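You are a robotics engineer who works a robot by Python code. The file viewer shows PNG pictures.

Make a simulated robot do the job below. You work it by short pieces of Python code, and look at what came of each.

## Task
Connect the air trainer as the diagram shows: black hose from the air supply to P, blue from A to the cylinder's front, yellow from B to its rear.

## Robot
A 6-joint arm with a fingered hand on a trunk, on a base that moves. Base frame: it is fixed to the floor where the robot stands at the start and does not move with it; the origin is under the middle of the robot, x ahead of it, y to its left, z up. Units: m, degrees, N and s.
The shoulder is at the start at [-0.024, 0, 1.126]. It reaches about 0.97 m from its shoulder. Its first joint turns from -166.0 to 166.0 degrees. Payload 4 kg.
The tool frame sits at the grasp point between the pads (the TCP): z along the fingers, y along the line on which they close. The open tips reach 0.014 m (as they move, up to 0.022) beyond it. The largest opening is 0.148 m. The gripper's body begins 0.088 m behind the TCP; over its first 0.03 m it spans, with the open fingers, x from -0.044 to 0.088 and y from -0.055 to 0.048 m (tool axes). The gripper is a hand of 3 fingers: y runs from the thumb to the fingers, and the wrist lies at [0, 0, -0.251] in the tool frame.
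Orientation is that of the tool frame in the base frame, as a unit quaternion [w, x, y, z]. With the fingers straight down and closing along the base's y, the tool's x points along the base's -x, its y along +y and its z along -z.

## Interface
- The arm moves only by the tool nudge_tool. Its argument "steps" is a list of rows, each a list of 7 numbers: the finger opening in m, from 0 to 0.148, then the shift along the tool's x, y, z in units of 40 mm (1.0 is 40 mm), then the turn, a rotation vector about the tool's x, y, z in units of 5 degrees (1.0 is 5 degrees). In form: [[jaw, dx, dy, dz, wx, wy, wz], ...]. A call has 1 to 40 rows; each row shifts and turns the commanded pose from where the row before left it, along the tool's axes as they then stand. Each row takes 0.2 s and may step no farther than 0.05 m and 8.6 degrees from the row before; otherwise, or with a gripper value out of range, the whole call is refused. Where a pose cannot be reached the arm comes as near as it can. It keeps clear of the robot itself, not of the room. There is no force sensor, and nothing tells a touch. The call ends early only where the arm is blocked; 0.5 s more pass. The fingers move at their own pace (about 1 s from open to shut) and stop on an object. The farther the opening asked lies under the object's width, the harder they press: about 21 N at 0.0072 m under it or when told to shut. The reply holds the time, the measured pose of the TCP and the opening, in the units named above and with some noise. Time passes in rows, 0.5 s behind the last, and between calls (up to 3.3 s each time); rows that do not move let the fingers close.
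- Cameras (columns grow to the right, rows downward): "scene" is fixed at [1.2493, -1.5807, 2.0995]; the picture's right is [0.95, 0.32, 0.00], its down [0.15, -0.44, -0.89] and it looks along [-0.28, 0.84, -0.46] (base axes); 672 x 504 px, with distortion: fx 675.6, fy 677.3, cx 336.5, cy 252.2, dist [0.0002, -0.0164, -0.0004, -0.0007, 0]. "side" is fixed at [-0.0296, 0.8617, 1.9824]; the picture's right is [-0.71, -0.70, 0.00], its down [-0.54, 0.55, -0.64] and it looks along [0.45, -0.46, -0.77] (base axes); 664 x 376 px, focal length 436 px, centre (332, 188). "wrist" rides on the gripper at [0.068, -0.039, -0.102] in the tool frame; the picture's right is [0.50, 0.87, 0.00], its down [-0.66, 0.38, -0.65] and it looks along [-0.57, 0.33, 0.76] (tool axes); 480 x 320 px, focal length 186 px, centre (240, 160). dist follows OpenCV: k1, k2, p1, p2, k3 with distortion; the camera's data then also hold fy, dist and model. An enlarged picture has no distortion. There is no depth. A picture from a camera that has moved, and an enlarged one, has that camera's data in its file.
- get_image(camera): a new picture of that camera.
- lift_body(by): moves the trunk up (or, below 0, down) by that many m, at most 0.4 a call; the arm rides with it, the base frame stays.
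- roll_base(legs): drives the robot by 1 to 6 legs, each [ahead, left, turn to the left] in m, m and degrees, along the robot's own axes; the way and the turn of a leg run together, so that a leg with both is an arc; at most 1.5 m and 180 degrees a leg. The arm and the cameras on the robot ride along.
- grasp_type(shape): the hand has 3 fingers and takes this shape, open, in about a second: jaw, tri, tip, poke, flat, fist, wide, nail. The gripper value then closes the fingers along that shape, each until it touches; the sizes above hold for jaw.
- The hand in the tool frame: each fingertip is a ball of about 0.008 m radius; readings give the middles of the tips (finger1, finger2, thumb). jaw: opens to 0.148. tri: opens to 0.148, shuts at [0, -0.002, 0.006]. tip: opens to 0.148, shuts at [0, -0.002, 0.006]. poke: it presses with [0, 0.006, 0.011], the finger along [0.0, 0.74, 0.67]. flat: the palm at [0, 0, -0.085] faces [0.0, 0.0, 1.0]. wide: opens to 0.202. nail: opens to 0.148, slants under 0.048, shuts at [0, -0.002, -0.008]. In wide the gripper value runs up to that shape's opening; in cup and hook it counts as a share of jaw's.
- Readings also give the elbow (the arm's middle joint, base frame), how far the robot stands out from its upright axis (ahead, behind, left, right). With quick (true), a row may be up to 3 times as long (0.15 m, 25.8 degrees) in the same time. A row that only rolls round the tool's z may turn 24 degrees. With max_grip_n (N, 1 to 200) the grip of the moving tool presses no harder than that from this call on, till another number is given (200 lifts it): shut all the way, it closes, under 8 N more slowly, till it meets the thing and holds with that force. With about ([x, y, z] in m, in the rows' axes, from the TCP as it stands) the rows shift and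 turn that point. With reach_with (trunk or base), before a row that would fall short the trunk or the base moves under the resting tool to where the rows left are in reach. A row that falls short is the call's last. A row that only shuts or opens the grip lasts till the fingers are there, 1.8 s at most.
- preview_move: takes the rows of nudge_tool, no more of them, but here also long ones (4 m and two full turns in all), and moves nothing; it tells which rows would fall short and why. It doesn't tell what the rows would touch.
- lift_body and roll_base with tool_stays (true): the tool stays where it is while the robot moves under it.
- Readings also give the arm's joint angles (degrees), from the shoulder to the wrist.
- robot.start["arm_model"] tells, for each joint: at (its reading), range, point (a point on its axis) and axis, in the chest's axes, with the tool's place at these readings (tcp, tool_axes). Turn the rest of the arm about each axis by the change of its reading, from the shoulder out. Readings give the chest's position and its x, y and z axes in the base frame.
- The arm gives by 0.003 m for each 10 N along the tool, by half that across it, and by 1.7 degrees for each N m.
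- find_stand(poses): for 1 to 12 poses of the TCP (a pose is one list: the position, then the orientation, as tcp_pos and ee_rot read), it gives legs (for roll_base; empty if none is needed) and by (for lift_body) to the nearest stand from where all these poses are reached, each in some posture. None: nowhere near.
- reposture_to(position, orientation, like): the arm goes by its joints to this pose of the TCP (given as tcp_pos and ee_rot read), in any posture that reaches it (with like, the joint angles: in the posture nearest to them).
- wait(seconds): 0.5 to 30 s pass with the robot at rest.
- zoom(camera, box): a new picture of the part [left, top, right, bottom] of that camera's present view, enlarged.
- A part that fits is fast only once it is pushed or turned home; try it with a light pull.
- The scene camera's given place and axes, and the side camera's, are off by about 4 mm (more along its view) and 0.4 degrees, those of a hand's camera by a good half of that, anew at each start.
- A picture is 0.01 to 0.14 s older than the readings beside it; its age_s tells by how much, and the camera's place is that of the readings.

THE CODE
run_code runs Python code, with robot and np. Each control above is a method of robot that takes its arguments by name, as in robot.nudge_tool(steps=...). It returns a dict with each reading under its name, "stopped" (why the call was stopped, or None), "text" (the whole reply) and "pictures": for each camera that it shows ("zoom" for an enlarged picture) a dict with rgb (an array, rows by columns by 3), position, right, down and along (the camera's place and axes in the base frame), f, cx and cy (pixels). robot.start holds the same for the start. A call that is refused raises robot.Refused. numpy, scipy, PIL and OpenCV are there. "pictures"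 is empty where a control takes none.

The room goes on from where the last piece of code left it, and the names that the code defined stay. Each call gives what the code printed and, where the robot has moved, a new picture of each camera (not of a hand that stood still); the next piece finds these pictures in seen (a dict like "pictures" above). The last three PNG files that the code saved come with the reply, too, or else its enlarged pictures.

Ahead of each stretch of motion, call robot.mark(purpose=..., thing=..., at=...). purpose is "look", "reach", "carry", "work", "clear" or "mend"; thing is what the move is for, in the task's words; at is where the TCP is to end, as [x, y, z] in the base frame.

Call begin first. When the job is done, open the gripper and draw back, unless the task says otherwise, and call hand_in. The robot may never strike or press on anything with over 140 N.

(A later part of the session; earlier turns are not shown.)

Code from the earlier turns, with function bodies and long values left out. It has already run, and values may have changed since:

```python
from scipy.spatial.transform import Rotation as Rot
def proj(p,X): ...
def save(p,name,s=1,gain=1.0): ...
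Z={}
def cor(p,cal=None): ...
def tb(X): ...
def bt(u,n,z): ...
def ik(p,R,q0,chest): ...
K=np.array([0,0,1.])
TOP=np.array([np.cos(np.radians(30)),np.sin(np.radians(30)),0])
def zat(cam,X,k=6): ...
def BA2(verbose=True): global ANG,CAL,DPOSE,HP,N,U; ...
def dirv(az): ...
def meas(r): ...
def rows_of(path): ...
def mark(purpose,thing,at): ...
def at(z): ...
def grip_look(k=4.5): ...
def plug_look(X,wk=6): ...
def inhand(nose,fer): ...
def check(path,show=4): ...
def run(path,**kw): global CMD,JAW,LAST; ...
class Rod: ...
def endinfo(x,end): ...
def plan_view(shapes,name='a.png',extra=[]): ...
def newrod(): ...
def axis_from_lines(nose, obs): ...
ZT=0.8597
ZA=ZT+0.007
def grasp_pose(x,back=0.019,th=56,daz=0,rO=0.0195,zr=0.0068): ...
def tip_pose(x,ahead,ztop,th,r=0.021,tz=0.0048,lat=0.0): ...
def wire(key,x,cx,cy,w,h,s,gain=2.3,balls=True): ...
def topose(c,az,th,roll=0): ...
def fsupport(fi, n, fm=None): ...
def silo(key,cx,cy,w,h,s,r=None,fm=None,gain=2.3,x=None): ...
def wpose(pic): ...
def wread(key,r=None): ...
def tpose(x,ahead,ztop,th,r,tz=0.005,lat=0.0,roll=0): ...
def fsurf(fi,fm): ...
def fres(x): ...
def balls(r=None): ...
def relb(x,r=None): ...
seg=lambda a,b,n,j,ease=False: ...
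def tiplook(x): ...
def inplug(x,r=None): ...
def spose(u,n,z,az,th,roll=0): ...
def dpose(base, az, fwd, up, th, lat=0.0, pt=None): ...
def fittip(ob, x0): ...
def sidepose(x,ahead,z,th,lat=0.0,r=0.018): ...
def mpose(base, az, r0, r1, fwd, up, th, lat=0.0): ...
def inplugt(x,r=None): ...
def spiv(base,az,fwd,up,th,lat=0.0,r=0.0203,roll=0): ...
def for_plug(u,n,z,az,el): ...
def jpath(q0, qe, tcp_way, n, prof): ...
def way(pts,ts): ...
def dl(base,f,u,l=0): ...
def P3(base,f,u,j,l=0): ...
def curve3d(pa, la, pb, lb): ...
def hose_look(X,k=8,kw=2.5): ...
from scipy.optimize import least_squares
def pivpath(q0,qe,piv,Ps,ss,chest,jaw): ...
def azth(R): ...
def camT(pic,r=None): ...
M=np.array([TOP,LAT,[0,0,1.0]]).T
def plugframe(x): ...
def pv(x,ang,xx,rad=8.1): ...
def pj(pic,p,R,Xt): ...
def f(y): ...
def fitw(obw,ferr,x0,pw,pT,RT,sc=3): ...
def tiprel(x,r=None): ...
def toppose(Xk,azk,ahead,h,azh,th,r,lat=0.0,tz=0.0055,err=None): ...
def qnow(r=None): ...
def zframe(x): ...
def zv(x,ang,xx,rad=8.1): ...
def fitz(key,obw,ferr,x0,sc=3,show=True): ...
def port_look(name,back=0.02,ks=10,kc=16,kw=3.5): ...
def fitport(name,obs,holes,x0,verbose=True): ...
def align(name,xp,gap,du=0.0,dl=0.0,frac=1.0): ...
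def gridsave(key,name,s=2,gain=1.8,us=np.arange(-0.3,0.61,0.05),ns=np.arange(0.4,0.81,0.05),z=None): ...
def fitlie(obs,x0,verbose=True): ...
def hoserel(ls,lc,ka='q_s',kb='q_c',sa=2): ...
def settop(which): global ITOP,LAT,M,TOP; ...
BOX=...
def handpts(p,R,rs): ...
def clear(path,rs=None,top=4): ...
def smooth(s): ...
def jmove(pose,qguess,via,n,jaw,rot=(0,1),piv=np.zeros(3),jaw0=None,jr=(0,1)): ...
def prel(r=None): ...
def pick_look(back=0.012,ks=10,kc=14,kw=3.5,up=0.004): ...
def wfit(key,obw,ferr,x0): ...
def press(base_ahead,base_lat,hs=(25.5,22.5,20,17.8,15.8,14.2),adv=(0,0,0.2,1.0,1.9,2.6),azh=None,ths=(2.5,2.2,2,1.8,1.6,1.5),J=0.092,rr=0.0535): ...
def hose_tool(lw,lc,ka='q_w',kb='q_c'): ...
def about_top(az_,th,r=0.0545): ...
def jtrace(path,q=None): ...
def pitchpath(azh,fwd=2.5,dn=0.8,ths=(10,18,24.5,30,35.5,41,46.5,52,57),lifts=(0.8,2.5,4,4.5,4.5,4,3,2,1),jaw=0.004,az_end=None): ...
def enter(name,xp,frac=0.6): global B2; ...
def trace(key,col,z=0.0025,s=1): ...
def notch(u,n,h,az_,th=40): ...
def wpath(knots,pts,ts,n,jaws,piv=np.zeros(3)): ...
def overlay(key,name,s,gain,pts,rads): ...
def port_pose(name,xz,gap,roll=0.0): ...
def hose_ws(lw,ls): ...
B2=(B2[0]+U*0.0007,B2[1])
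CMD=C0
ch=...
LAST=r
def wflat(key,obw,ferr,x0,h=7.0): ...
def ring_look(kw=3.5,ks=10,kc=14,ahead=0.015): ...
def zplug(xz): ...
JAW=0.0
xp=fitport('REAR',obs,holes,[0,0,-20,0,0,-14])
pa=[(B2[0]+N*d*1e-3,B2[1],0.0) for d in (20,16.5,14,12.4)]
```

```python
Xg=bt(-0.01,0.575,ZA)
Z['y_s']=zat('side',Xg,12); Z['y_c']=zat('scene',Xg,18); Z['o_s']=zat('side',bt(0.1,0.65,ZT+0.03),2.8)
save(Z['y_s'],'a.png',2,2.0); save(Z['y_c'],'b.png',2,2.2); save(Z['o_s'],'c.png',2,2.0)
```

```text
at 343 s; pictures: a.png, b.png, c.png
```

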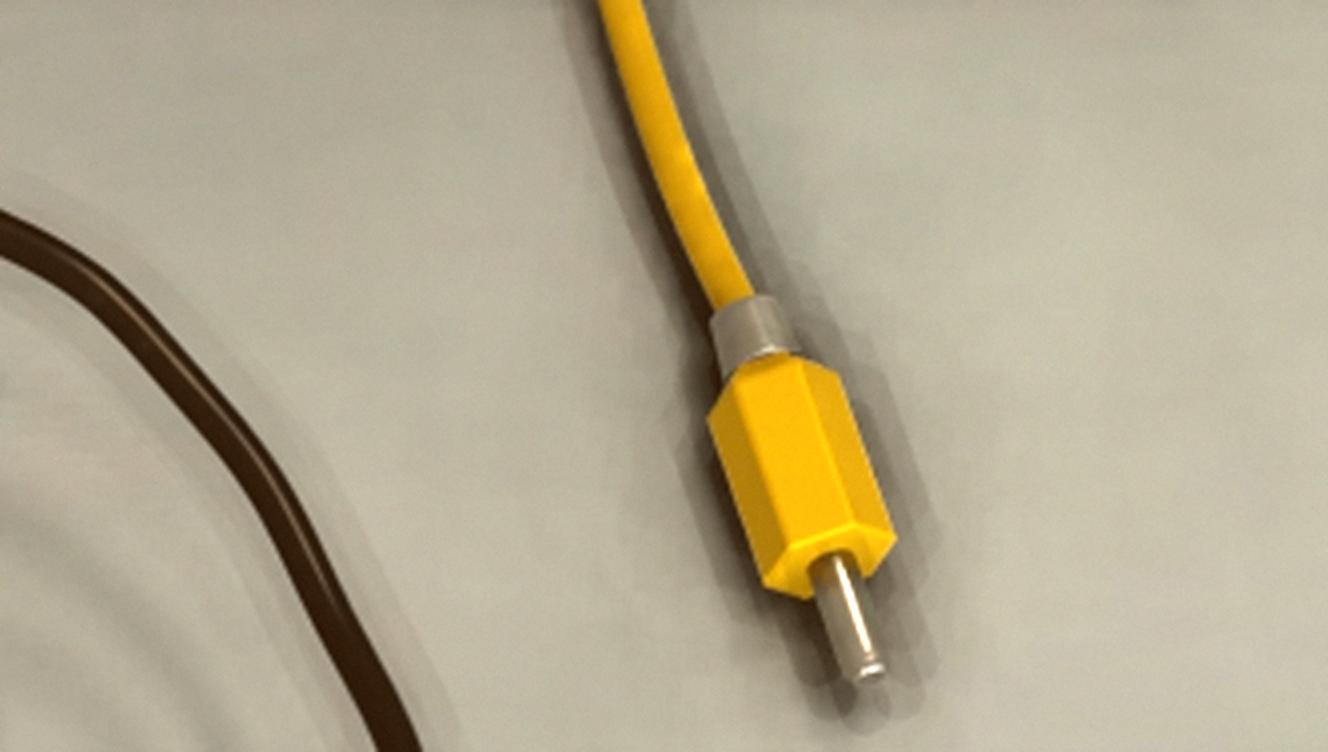

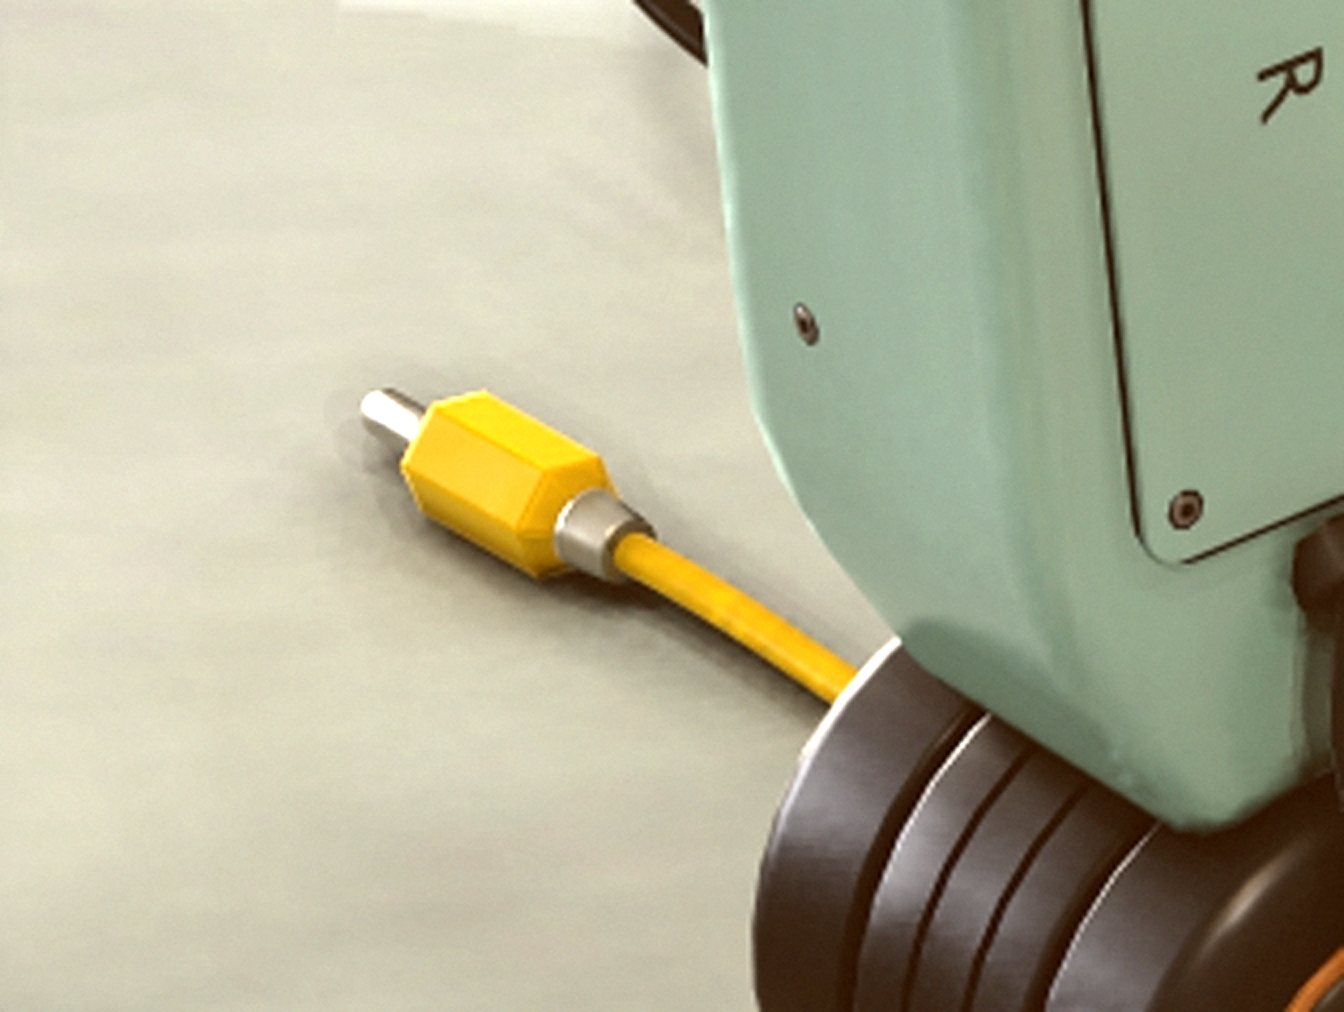

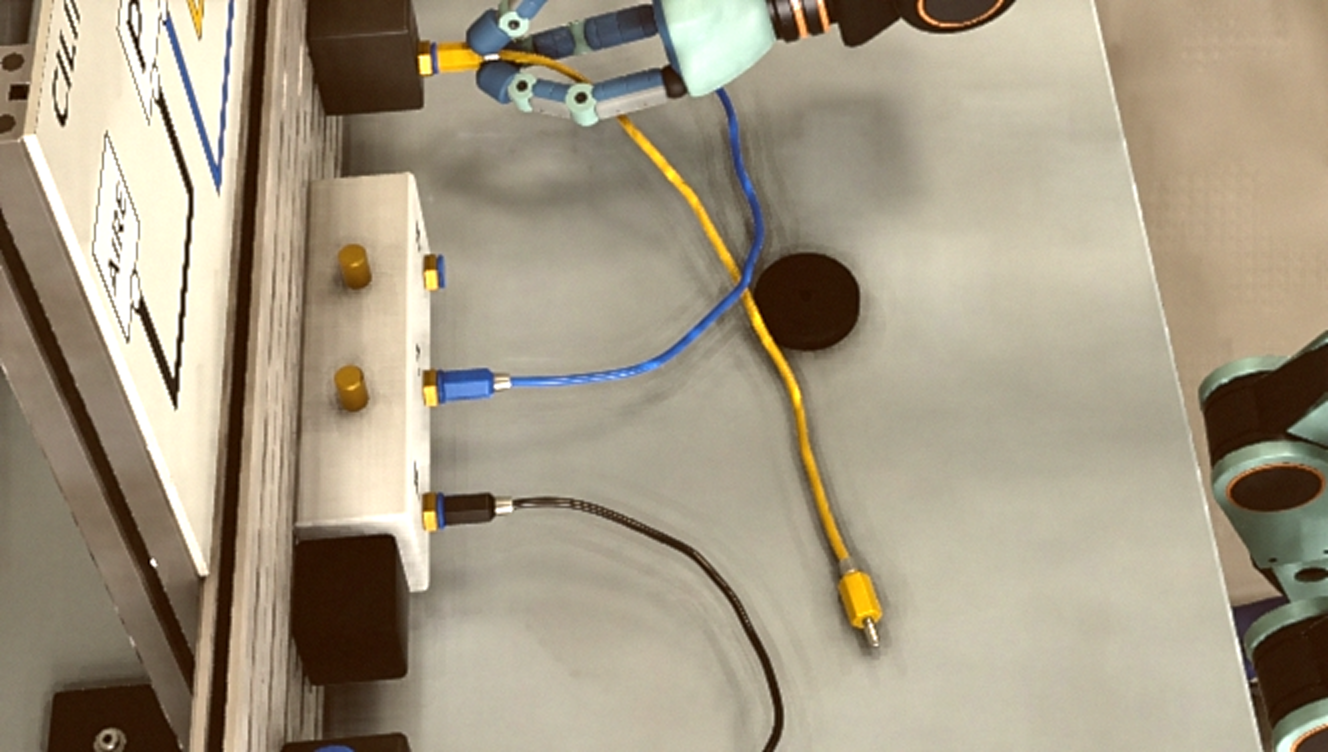

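```python
x=fitlie({'y_s':[(15,869,672),(0,831,562),(-33,745,310)],'y_c':[(15,377,405),(-33,630,553)]},[-0.01,0.575,195])
def table_pts(key,pts,h,sc=2):
    pc=cor(Z[key]); out=[]
    for u,v in pts:
        f=lambda q: np.array(proj(pc,bt(q[0],q[1],ZT+h)))*sc-(u,v)
        out.append(least_squares(f,[0.1,0.6],x_scale=1e-3).x)
    return np.array(out)
print(np.round(table_pts('o_s',[(843,557),(822,505),(805,450),(797,400),(780,360),(750,310),(735,272)],0.003),4))
print('disc',table_pts('o_s',[(807,299)],0.012))
```

```text
plug [ -0.0348   0.5585 191.294    0.0909] rms 2.72
[[0.0019 0.5661]
 [0.0321 0.5737]
 [0.0649 0.5794]
 [0.0953 0.5808]
 [0.1208 0.5876]
 [0.154  0.601 ]
 [0.1796 0.6073]]
disc [[0.1523 0.57  ]]
at 343 s; pictures: none, as the robot has not moved
```

```python
settop('f1')
Xk=bt(x[0],x[1],ZA); azk=191.3; azh=192.0
hov=toppose(Xk,azk,7.8,30,azh,2.5,0.0535,err=np.zeros(3))
qh,e=ik(hov[0],hov[1],np.array([40,40,0,100,-5,35,13.]),ch)[:2]; print(np.round(qh,1),e,np.round(tb(hov[0]),4))
# pitched pose and B pose
C0,J0=CMD,JAW
CMD=toppose(Xk,azk,10,12.5,azh,2.0,0.0535,err=np.zeros(3))
pp=pitchpath(azh,fwd=0,dn=-0.8,ths=(7.5,14,20.5,27,33.5,40,46,52,57),lifts=(1.0,2.2,3.6,4.8,5.4,5.4,5.0,4.4,3.8))
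Q=jtrace(pp,qh); print(np.round(Q)); clear(pp,rs=[0.03,0.012,0.012],top=5)
CMD,JAW=C0,J0
for xe_ in ([11,0.5,40.5,16,0,0],[12.5,-1,32.5,12,0,0]):
  for roll in (-20,-10,0,10,20):
    pe,Re=port_pose('B',np.array(xe_,float),0,roll)
    q,e=ik(pe,Re,np.array([25,37,0,133.6,18,-73,57.]),ch)[:2]
    print(roll,np.round(tb(pe),4),np.round(q,1),round(e,4)); clear([(pe,Re,0.0)],top=4)
```

```text
[-24.7  31.4   0.  104.8  -1.2  36.5 -17.2] 8.927547439875953e-16 [0.0101 0.5681 0.8929]
end q [ -0.9  46.    0.  102.3  65.3  64.6 -93.7] max step [ 3.3  2.9  0.   1.4 12.7  5.4 13.9]
[[-25.  31.   0. 105.  -1.  36. -17.]
 [-22.  33.   0. 106.   8.  34. -27.]
 [-19.  33.   0. 107.  21.  34. -41.]
 [-16.  33.   0. 107.  33.  36. -54.]
 [-12.  34.   0. 107.  42.  40. -65.]
 [ -9.  36.   0. 107.  50.  44. -74.]
 [ -7.  38.   0. 106.  56.  49. -81.]
 [ -4.  41.   0. 105.  60.  55. -87.]
 [ -2.  43.   0. 104.  63.  60. -91.]
 [ -1.  46.   0. 102.  65.  65. -94.]]
clear mm: [('table', 3, 0, 'fing'), ('disc', 18, 8, 'body'), ('blk2', 29, 0, 'fing'), ('bluA3', 35, 8, 'body'), ('blk', 40, 0, 'fing')]
-20 [0.1559 0.704  0.9199] [-14.4  44.2   0.  127.4  19.9 -74.6  37. ] 0.0
clear mm: [('disc', 23, 0, 'body'), ('table', 27, 0, 'fing'), ('bluA3', 27, 0, 'fing'), ('bluA2', 38, 0, 'fing')]
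-10 [0.1559 0.704  0.92  ] [-12.7  43.5   0.  128.1  15.4 -73.7  47.7] 0.0
clear mm: [('bluA3', 24, 0, 'fing'), ('disc', 24, 0, 'body'), ('table', 33, 0, 'fing'), ('bluA2', 35, 0, 'fing')]
0 [0.156  0.704  0.9201] [-10.9  43.2   0.  128.6  10.6 -73.5  58.4] 0.0
clear mm: [('bluA3', 21, 0, 'fing'), ('disc', 24, 0, 'body'), ('bluA2', 33, 0, 'fing'), ('table', 36, 0, 'body')]
10 [0.1561 0.704  0.9202] [ -9.   43.3   0.  128.9   5.9 -74.   69.1] 0.0
clear mm: [('bluA3', 21, 0, 'fing'), ('disc', 25, 0, 'body'), ('bluA2', 32, 0, 'fing'), ('table', 33, 0, 'fing')]
20 [0.1563 0.704  0.9202] [ -7.2  43.7   0.  128.9   1.2 -75.2  79.8] 0.0
clear mm: [('bluA3', 23, 0, 'fing'), ('disc', 24, 0, 'body'), ('table', 27, 0, 'fing'), ('bluA2', 31, 0, 'fing')]
-20 [0.1593 0.7116 0.9147] [-12.8  47.6   0.  125.7  16.6 -79.9  38.2] 0.0
clear mm: [('disc', 12, 0, 'body'), ('table', 18, 0, 'fing'), ('bluA3', 30, 0, 'fing'), ('cB', 34, 0, 'fing')]
-10 [0.1585 0.7116 0.9143] [-11.7  47.3   0.  126.1  13.4 -79.3  48.5] 0.0
clear mm: [('disc', 13, 0, 'body'), ('table', 24, 0, 'body'), ('bluA3', 25, 0, 'fing'), ('cB', 34, 0, 'fing')]
0 [0.1575 0.7116 0.914 ] [-10.5  47.1   0.  126.4  10.1 -79.2  58.8] 0.0
clear mm: [('disc', 12, 0, 'body'), ('bluA3', 21, 0, 'fing'), ('table', 23, 0, 'body'), ('bluA2', 30, 0, 'fing')]
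10 [0.1566 0.7116 0.9139] [ -9.2  47.2   0.  126.6   6.7 -79.6  69.1] 0.0
clear mm: [('disc', 12, 0, 'body'), ('bluA3', 18, 0, 'fing'), ('table', 23, 0, 'body'), ('bluA2', 28, 0, 'fing')]
20 [0.1556 0.7116 0.914 ] [ -8.   47.6   0.  126.6   3.5 -80.4  79.4] 0.0
clear mm: [('disc', 13, 0, 'body'), ('bluA3', 17, 0, 'fing'), ('table', 18, 0, 'fing'), ('bluA2', 26, 0, 'fing')]
at 343 s; pictures: none, as the robot has not moved
```

```python
BOX.update({'yelR':(0.268,0.285,0.727,0.761,0.081,0.098)})
p0,R0=CMD
pr=p0+N*0.0025
rel=[(pr,R0,0.025),(pr,R0,0.05),(pr-N*0.006+K*0.005,R0,0.055)]
C0,J0=CMD,JAW
CMD=(rel[-1][0],rel[-1][1]); JAW=0.055
pts=[bt(0.272,0.703,ZT+0.135),bt(0.212,0.655,ZT+0.148),bt(0.065,0.585,ZT+0.105),bt(0.016,0.570,ZT+0.058),hov[0]]
tp=wpath([(-17,-64,-156),(-13,-24,-116),(-5,24,-47),(-2,34.5,-22),qh[4:]],pts,[0.18,0.42,0.72,0.87,1.0],23,[0.06,0.07,0.088,0.092,0.092])
CMD,JAW=C0,J0
for p,R,j in tp: print(np.round(tb(p)*1e3-[0,0,ZT*1e3]),np.round(np.degrees(np.arccos(-R[2,2]))),round(j,3))
clear(tp,top=7)
print(np.round(tp[-1][0]-hov[0],5), np.degrees(Rot.from_matrix(tp[-1][1].T@hov[1]).magnitude()))
print(robot.preview_move(steps=rows_of(rel+tp))['text'][:400])
```

```text
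end q [-24.7  31.4   0.  104.8  -1.2  36.5 -17.2] max step [ 3.4  3.9  0.   3.1  1.3  8.1 10.8] row mm/deg [10.0, 14.0, 15.0, 11.0, 8.0, 12.0, 15.0, 17.0, 18.0, 18.0, 21.0, 25.0, 27.0, 28.0, 27.0, 24.0, 21.0, 23.0, 22.0, 16.0, 11.0, 10.0, 5.0] [1.0, 1.0, 2.0, 3.0, 4.0, 7.0, 8.0, 9.0, 10.0, 9.0, 10.0, 11.0, 11.0, 11.0, 11.0, 10.0, 9.0, 9.0, 8.0, 5.0, 3.0, 2.0, 1.0]
[275. 718.  98.] 80.0 0.056
[275. 714. 112.] 78.0 0.057
[274. 709. 125.] 76.0 0.059
[272. 704. 134.] 74.0 0.06
[269. 698. 138.] 71.0 0.062
[261. 690. 142.] 67.0 0.063
[250. 681. 145.] 62.0 0.065
[236. 671. 147.] 57.0 0.067
[222. 661. 148.] 53.0 0.069
[207. 652. 148.] 48.0 0.071
[189. 641. 146.] 43.0 0.073
[167. 630. 141.] 38.0 0.076
[143. 618. 135.] 32.0 0.079
[119. 607. 127.] 27.0 0.081
[ 96. 597. 119.] 22.0 0.084
[ 75. 589. 110.] 17.0 0.087
[ 57. 582. 100.] 13.0 0.089
[ 40. 577.  87.] 10.0 0.09
[ 24. 572.  71.] 6.0 0.091
[ 16. 570.  58.] 4.0 0.092
[ 13. 569.  47.] 3.0 0.092
[ 11. 568.  38.] 3.0 0.092
[ 10. 568.  33.] 3.0 0.092
clear mm: [('yelR', 8, 1, 'fing'), ('blk2', 17, 20, 'fing'), ('table', 18, 22, 'fing'), ('bF4', 19, 0, 'fing'), ('bF5', 20, 0, 'body'), ('cyl', 31, 0, 'fing'), ('cREAR', 33, 0, 'fing')]
[-0.  0.  0.] 1.2572292895226236e-14
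every row is in reach
fingertips at the last pose, as now bent (base frame): [[0.366, 0.433, 0.888], [0.376, 0.433, 0.888], [0.372, 0.416, 0.889]]
at 343 s; pictures: scene, wrist, side
```

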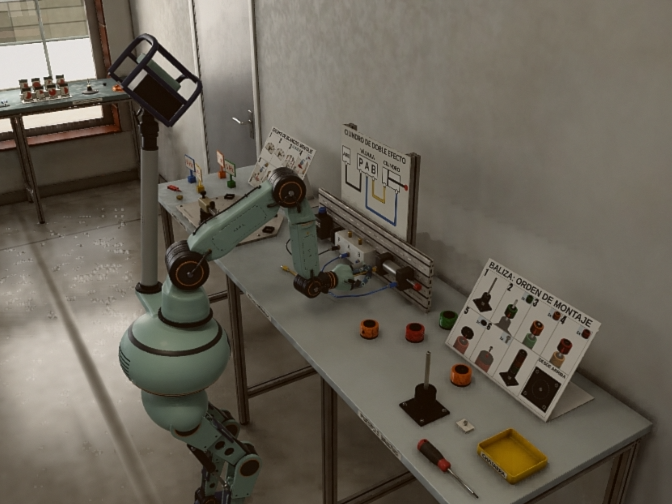

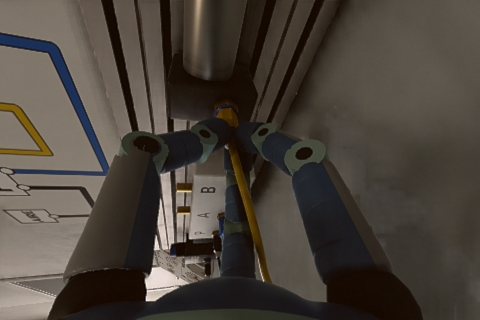

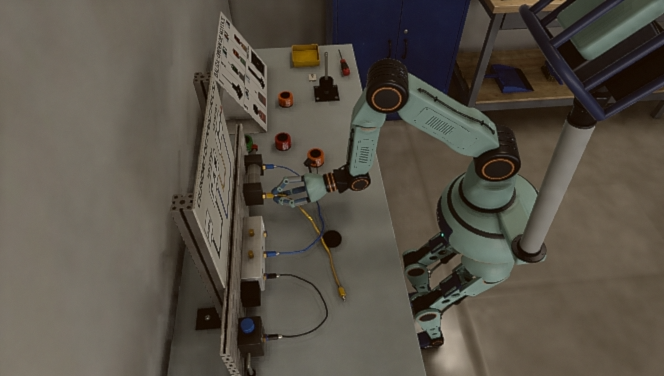

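```python
mark('clear','yellow plug in the cylinder rear port',rel[-1][0])
r=run(rel,max_grip_n=14)
mark('reach','other plug of the yellow hose',tp[-1][0])
r=run(tp,quick=True,max_grip_n=1.5); prel()
pick_look()
```

```text
t 344.5 stopped None tcp [275.5403 721.0115 949.3   ] err mm [0.1569 0.8948 1.5939] err deg [ 0.   -0.22  0.05]
 grip 0.0549 tips(top,lat,z) [[35.7, -0.0, 5.3], [-17.2, 30.7, 5.7], [-17.5, -30.0, 6.9]] q [11.1, 43.1, 0.0, 126.2, -18.0, -77.5, -159.9]
t 349.5 stopped None tcp [  8.5607 568.8794 892.7   ] err mm [-1.498   0.7657 -0.1611] err deg [-0.11  0.04 -0.02]
 grip 0.0914 tips(top,lat,z) [[54.0, -0.0, 5.9], [-27.2, 47.2, 5.8], [-27.1, -46.4, 6.0]] q [-24.8, 31.4, 0.0, 104.5, -1.1, 36.6, -17.0]
tips rel plug (ahead,left,height): top [np.float64(9.7), np.float64(-1.0), np.float64(29.5)] others [[np.float64(-70.9), np.float64(-49.2), np.float64(25.9)], [np.float64(-71.9), np.float64(44.3), np.float64(25.9)]]
at 350 s; pictures: scene, wrist, side, a.png, b.png, c.png
```

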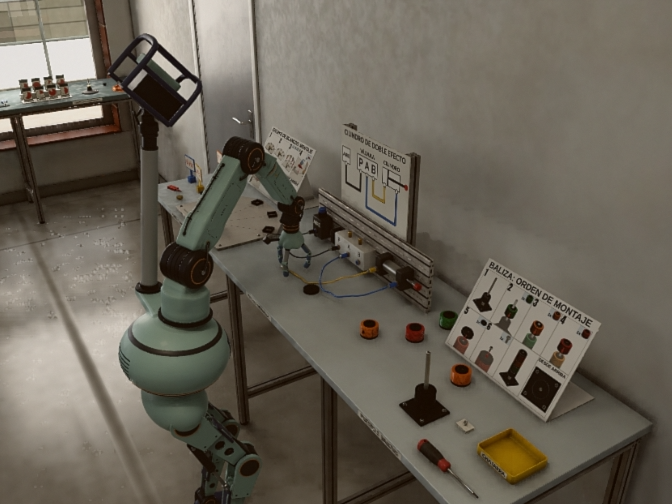

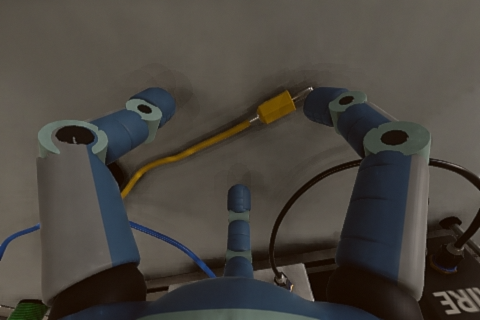

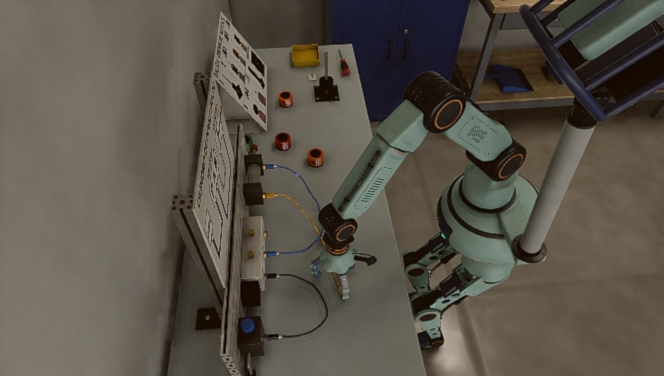

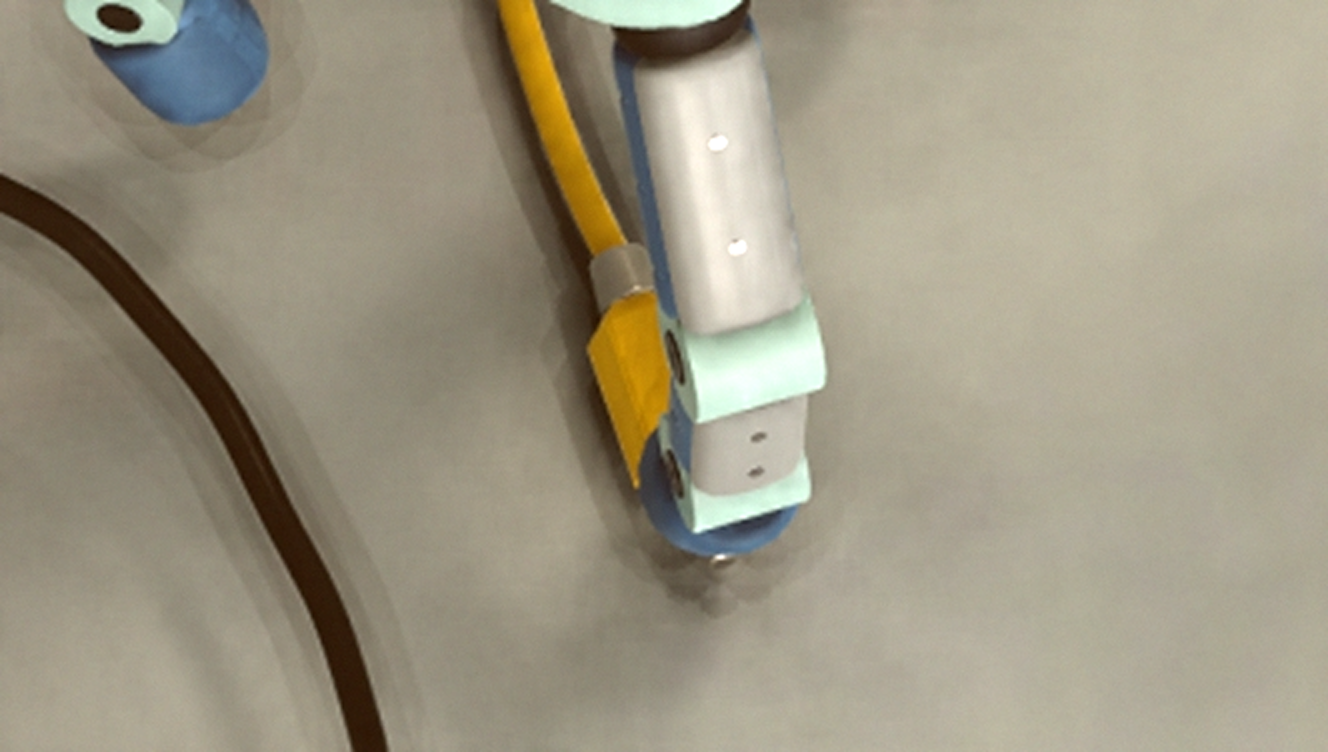

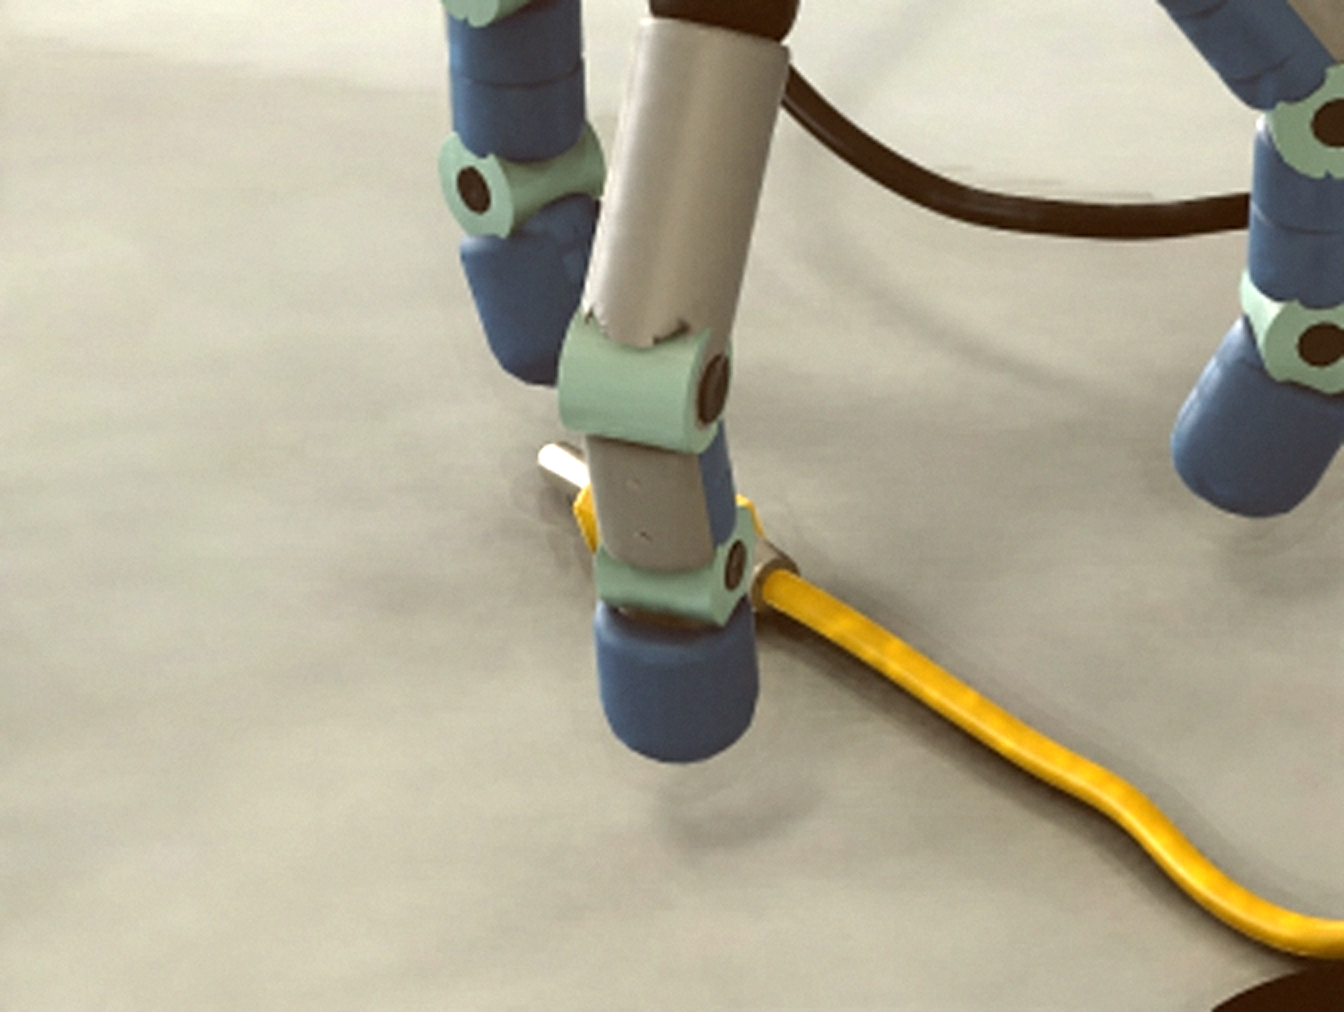

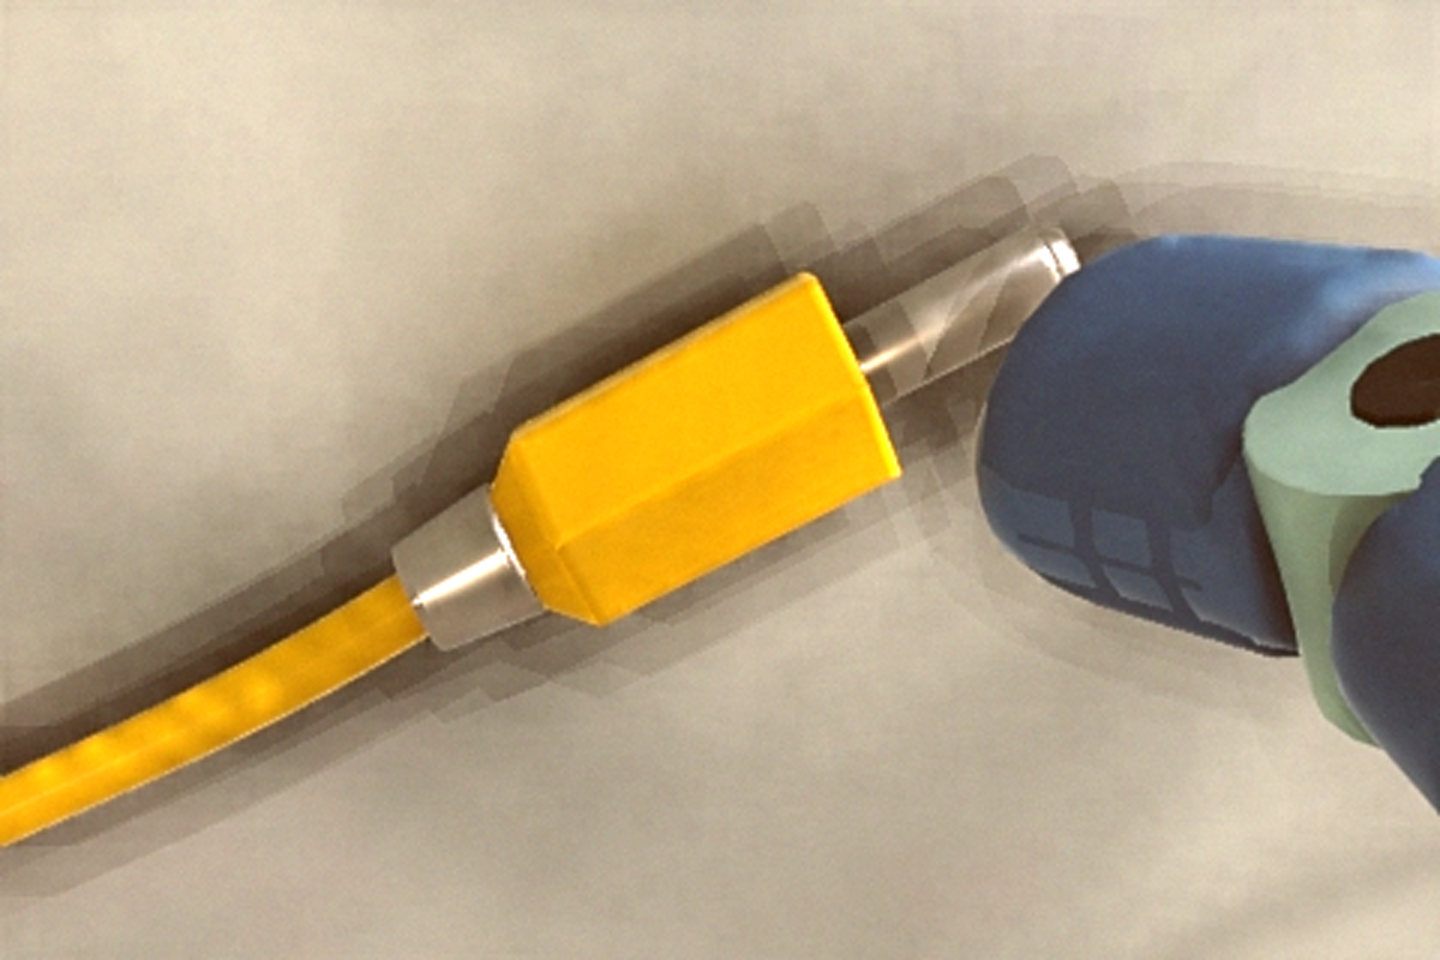

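```python
obw=[(90,0,811,274),(30,0,866,385),(-30,0,900,475),(90,-22,518,441),(30,-22,560,547),(-30,-22,605,625)]
X,az_,xw=wfit('q_w',obw,[(-33,417,600),(15,1066,255)],[45,0,26,2,0,0])
X2,az2,xw2=wflat('q_w',obw,[(-33,417,600),(15,1066,255)],xw)
```

```text
[ 43.4  -1.9  28.1   3.6   0.3 -12.2] 2.72
hex front [-0.0347  0.5577  0.8666] h 6.9 az -168.3 el -1.1 rel old [0.1 0.8]
  tip rel plug [ 9.2 -1.8 22.8]
  tip rel plug [-71.7 -49.5  17.8]
  tip rel plug [-72.   44.1  17.6]
[ 43.5  -1.9  28.    2.6  -0.2 -12.1] [ 3.7  3.6  0.8 -1.4  0.7 -2.6 -6.3  3.1 -2.4 -0.2 -2.2 -0.4  5.2 -2.4
  0.5  0.2 -0.1 -0.4]
hex front [-0.0347  0.5577  0.8667] az -167.9 rel old [0.1 0.8]
  tip rel plug [ 9.5 -2.  22.5]
  tip rel plug [-71.8 -49.   19. ]
  tip rel plug [-71.4  44.6  18.8]
at 350 s; pictures: none, as the robot has not moved
```

```python
pc=cor(Z['y_s'])
def hv(x,ang,xx,rad=8.1):
    a=dirv(x[2]); l=dirv(x[2]+90); g=np.radians(ang+x[3])
    return bt(x[0],x[1],ZA)+(a*xx+rad*(np.cos(g)*K+np.sin(g)*l))*1e-3
for base in (0,60):
    ob=[(-90+base,0,763,581),(-30+base,0,790,545),(30+base,0,853,523),(90+base,0,895,537),(-90+base,-22,708,419),(90+base,-22,838,374)]
    f=lambda x:np.concatenate([np.array(proj(pc,hv(x,a,xx)))*2-(u,v) for a,xx,u,v in ob]+[np.array(proj(pc,hv(x,0,15,0)))*2-(869,672),np.array(proj(pc,hv(x,0,-33,0)))*2-(745,310)])
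    o=least_squares(f,[-0.0348,0.5585,191,0],x_scale=[1e-3,1e-3,1,1]); print(np.round(o.x,4),np.round(np.sqrt(np.mean(o.fun**2)),2))
a,s,t=plugframe(xw); pm,Rm=meas(LAST); print('s dir vs left',(Rm@(M@s))@dirv(azk+90))
```

```text
[ -0.035    0.5583 191.2315  -8.3296] 1.68
[ -0.035    0.5583 191.2315 -68.3296] 1.68
s dir vs left 0.9999780731491905
at 350 s; pictures: none, as the robot has not moved
```

```python
azk=191.7; azh=192.0
pa=press(7.2,2.1,hs=(26,22.5,19.8,17.5,15.4,13.7,12.6),adv=(0.3,0.2,0.2,0.8,1.7,2.5,2.9),azh=azh,ths=(2.4,2.3,2.1,1.9,1.7,1.5,1.4))
mark('reach','other plug of the yellow hose',pa[-1][0])
r=run(pa,max_grip_n=1.5); prel()
pick_look()
```

```text
t 351.1 stopped None tcp [  7.7023 564.9104 878.4   ] err mm [-0.4718 -0.6125  1.9088] err deg [-0.31  0.38  0.09]
 grip 0.092 tips(top,lat,z) [[55.1, 1.4, 6.6], [-27.2, 47.2, 5.8], [-27.1, -46.4, 6.0]] q [-25.4, 33.2, 0.0, 104.5, -2.7, 35.3, -15.2]
tips rel plug (ahead,left,height): top [np.float64(12.4), np.float64(1.3), np.float64(13.9)] others [[np.float64(-69.6), np.float64(-45.1), np.float64(11.8)], [np.float64(-70.2), np.float64(48.5), np.float64(12.0)]]
at 351 s; pictures: scene, wrist, side, a.png, b.png, c.png
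```

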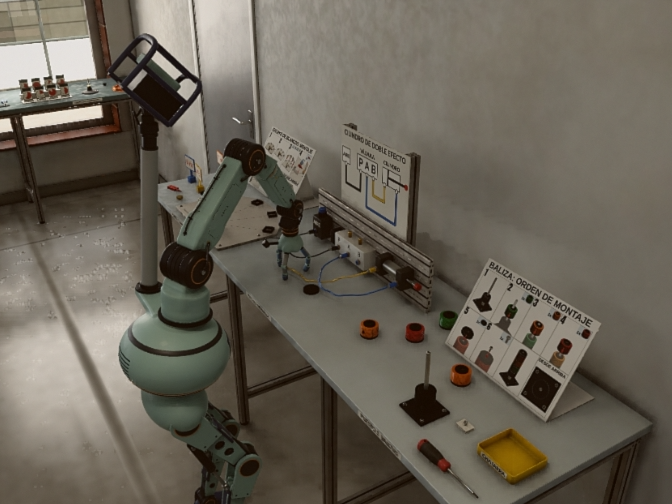

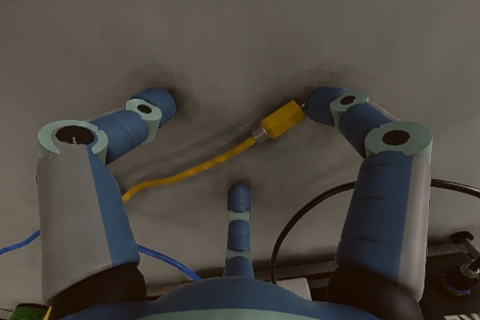

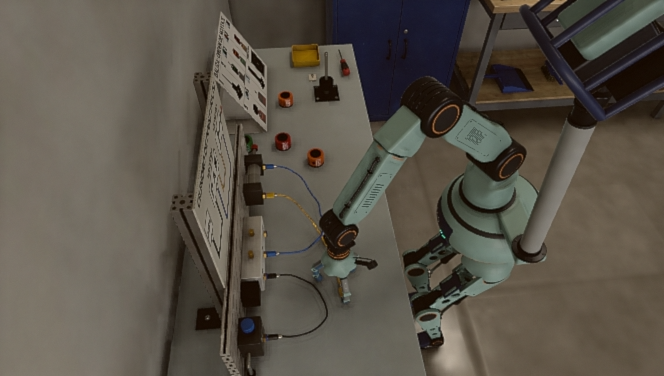

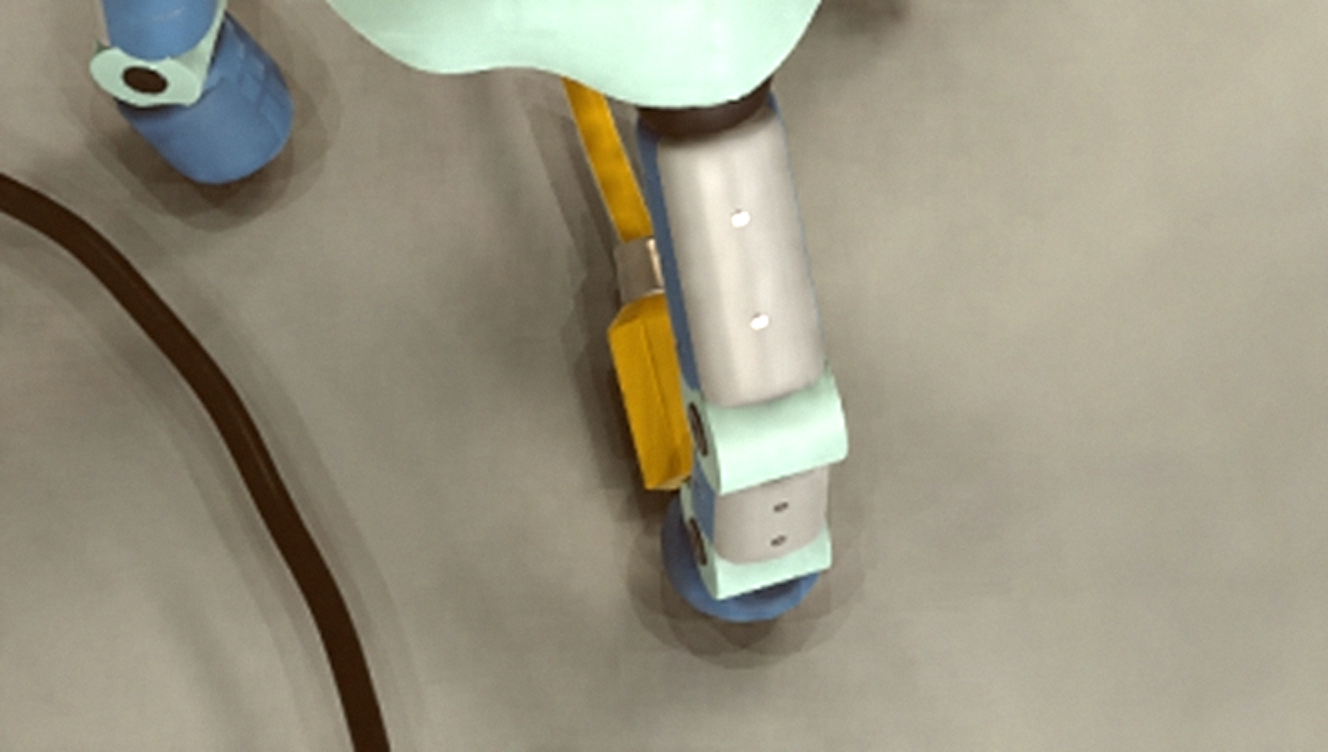

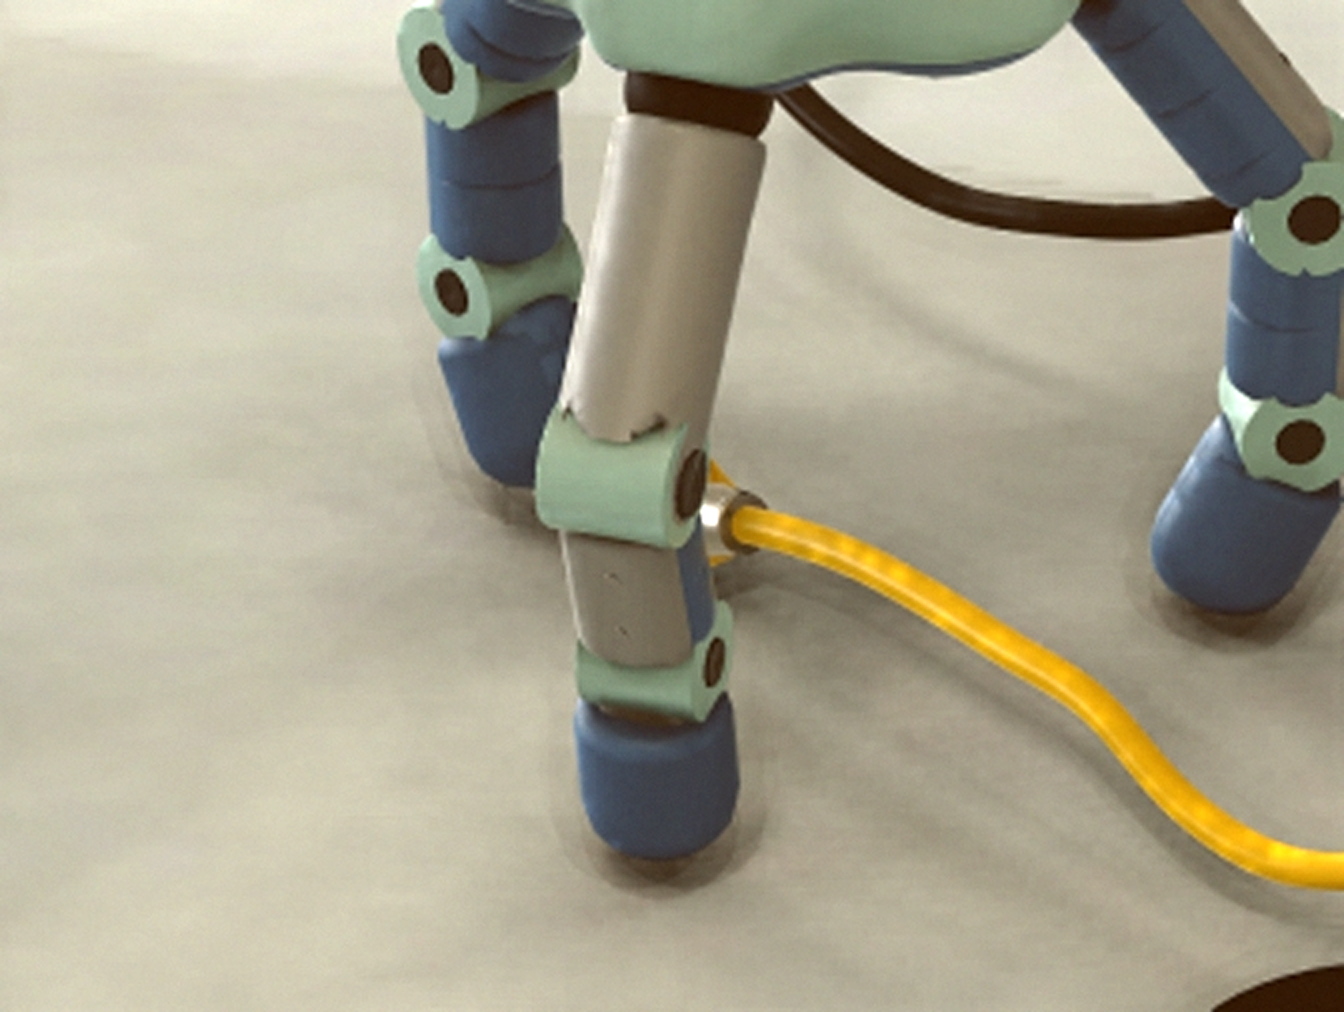

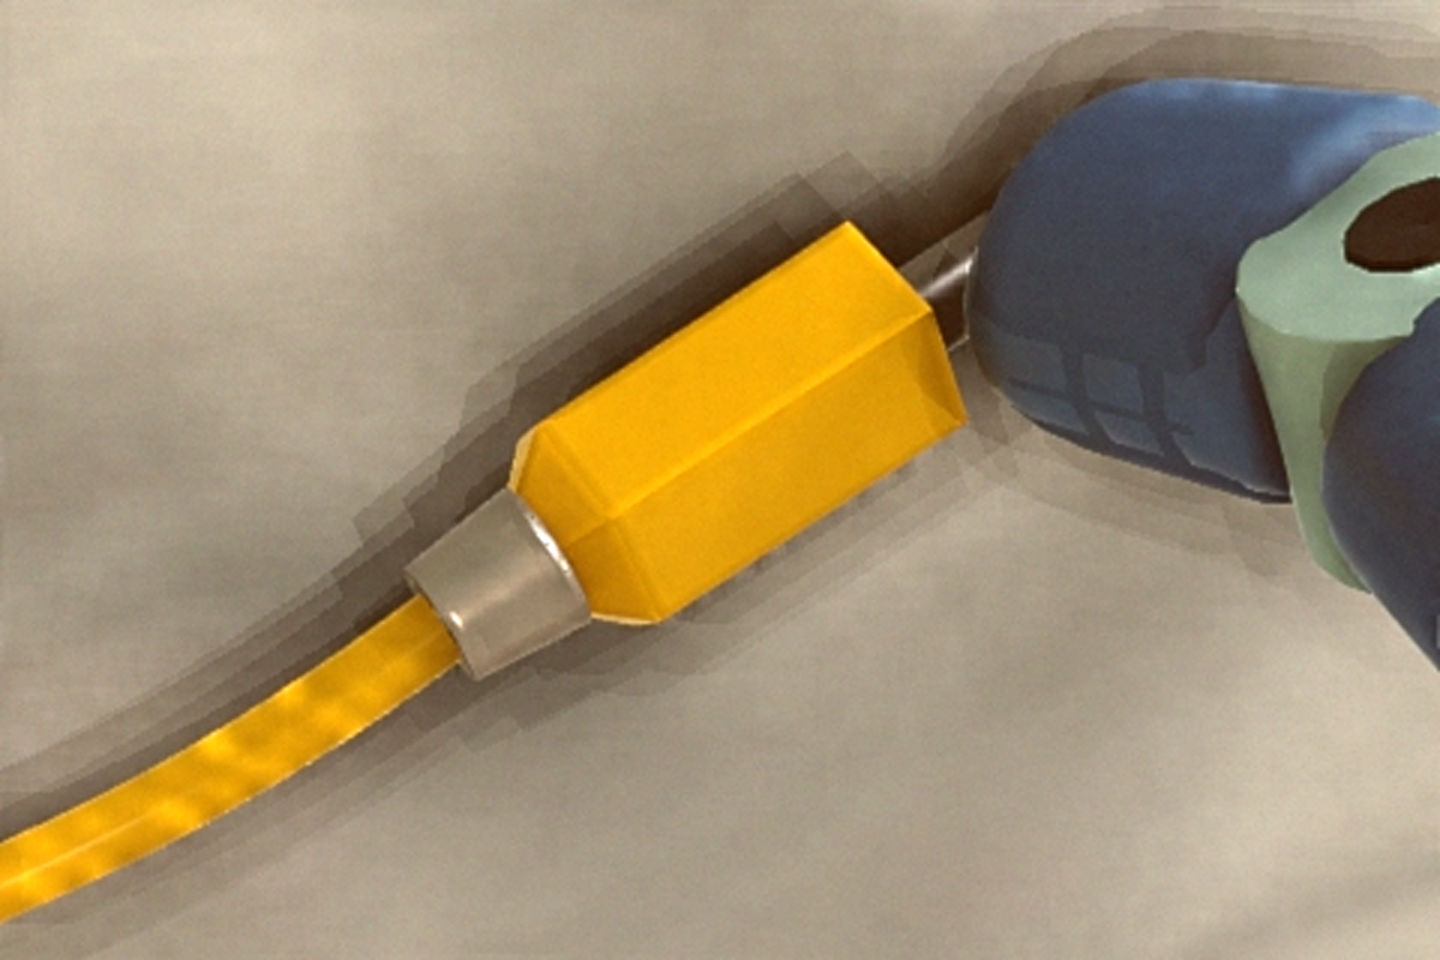

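```python
obw=[(90,0,849,222),(30,0,931,308),(-30,0,968,420),(90,-22,541,425),(30,-22,617,515),(-30,-22,660,621)]
X,az_,xw=wfit('q_w',obw,[(-33,442,626)],[45,0,12,18,0,0])
def hose_wc(lw,lc):
    pm,Rm=meas(LAST)
    for e,X in curve3d(cor(Z['q_w']),np.array(lw)/3,cor(Z['q_c']),np.array(lc)/2):
        print(round(e*1e3,2), np.round((X-pm)@Rm@M*1e3,1), round((X[2]-ZT)*1e3,1))
hose_wc([(437,630),(330,700),(220,768),(110,828),(10,875)],[(740,523),(800,537),(860,560),(920,594),(980,630),(1040,667)])
print(); hose_ws([(437,630),(330,700),(220,768),(110,828),(10,875)],[(637,238),(620,195),(605,150),(590,105),(584,88)])
```

```text
[43.5 -0.6 12.8 20.5  2.8  0.7] 1.4
hex front [-0.035   0.5551  0.867 ] h 7.3 az -170.8 el -18.6 rel old [0.9 3.3]
  tip rel plug [ 8.8 -1.5  9.9]
  tip rel plug [-66.2 -51.5 -17.3]
  tip rel plug [-70.7  41.9 -19.1]
0.02 [11.8 -0.5  1.9] 17.2
0.01 [ 4.  -0.4 -0.2] 19.0
0.02 [-4.1 -0.3 -1.9] 20.4
0.01 [-12.2  -0.6  -3.3] 21.7
0.01 [-20.   -0.7  -3.6] 21.7

0.03 [11.4  0.5  3.4] 15.7
0.05 [3.4 0.8 1.8] 17.0
0.03 [-4.9  0.9 -0. ] 18.6
2.54 [-13.4   0.8  -1.2] 19.5
9.62 [-20.5  -0.2  -2.9] 20.9
at 351 s; pictures: none, as the robot has not moved
```

```python
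pa=[]
for th_i,dz in [(1.3,0.3),(1.25,0.5),(1.25,0.6),(1.3,0.6),(1.4,0.6)]:
    p,R=about_top(azh,th_i); pa.append((p-K*dz*1e-3,R,0.004))
mark('reach','other plug of the yellow hose',pa[-1][0])
r=run(pa,max_grip_n=1.6); prel()
rt=(np.array(r['fingertips'])@TOP)[ITOP]*1e3
extra=0.0 if rt>49 else 0.5
pa=[]
for th_i,dz in [(1.5,0.5),(1.6,1),(1.7,1),(1.8,1),(1.9,1),(2.0,1),(2.0,1)]:
    p,R=about_top(azh,th_i,r=rt*1e-3); pa.append((p-K*dz*extra*1e-3,R,0.004))
r=run(pa,max_grip_n=1.6); prel()
pick_look(back=0.03)
```

```text
t 352.9 stopped None tcp [  7.8561 565.8194 877.2   ] err mm [-0.3181  0.2965  1.3088] err deg [0.07 0.11 0.09]
 grip 0.0652 tips(top,lat,z) [[54.7, 0.0, 6.0], [-19.5, 31.7, 5.5], [-17.8, -31.0, 5.4]] q [-25.5, 33.1, 0.0, 104.8, -3.2, 34.8, -14.7]
tips rel plug (ahead,left,height): top [np.float64(11.6), np.float64(1.8), np.float64(12.9)] others [[np.float64(-62.4), np.float64(-30.4), np.float64(11.5)], [np.float64(-61.1), np.float64(32.3), np.float64(11.6)]]
t 355.1 stopped None tcp [  7.728  565.9731 877.    ] err mm [-0.4868  0.4415  1.6836] err deg [-0.09  0.03  0.2 ]
 grip 0.0278 tips(top,lat,z) [[53.1, 0.3, 6.4], [-5.7, 9.5, 4.4], [-3.7, -7.0, 5.4]] q [-25.2, 33.2, 0.0, 104.7, -2.0, 34.9, -16.0]
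tips rel plug (ahead,left,height): top [np.float64(10.1), np.float64(1.5), np.float64(12.8)] others [[np.float64(-48.6), np.float64(-8.3), np.float64(12.7)], [np.float64(-46.7), np.float64(8.3), np.float64(11.8)]]
at 356 s; pictures: scene, wrist, side, a.png, b.png, c.png
```

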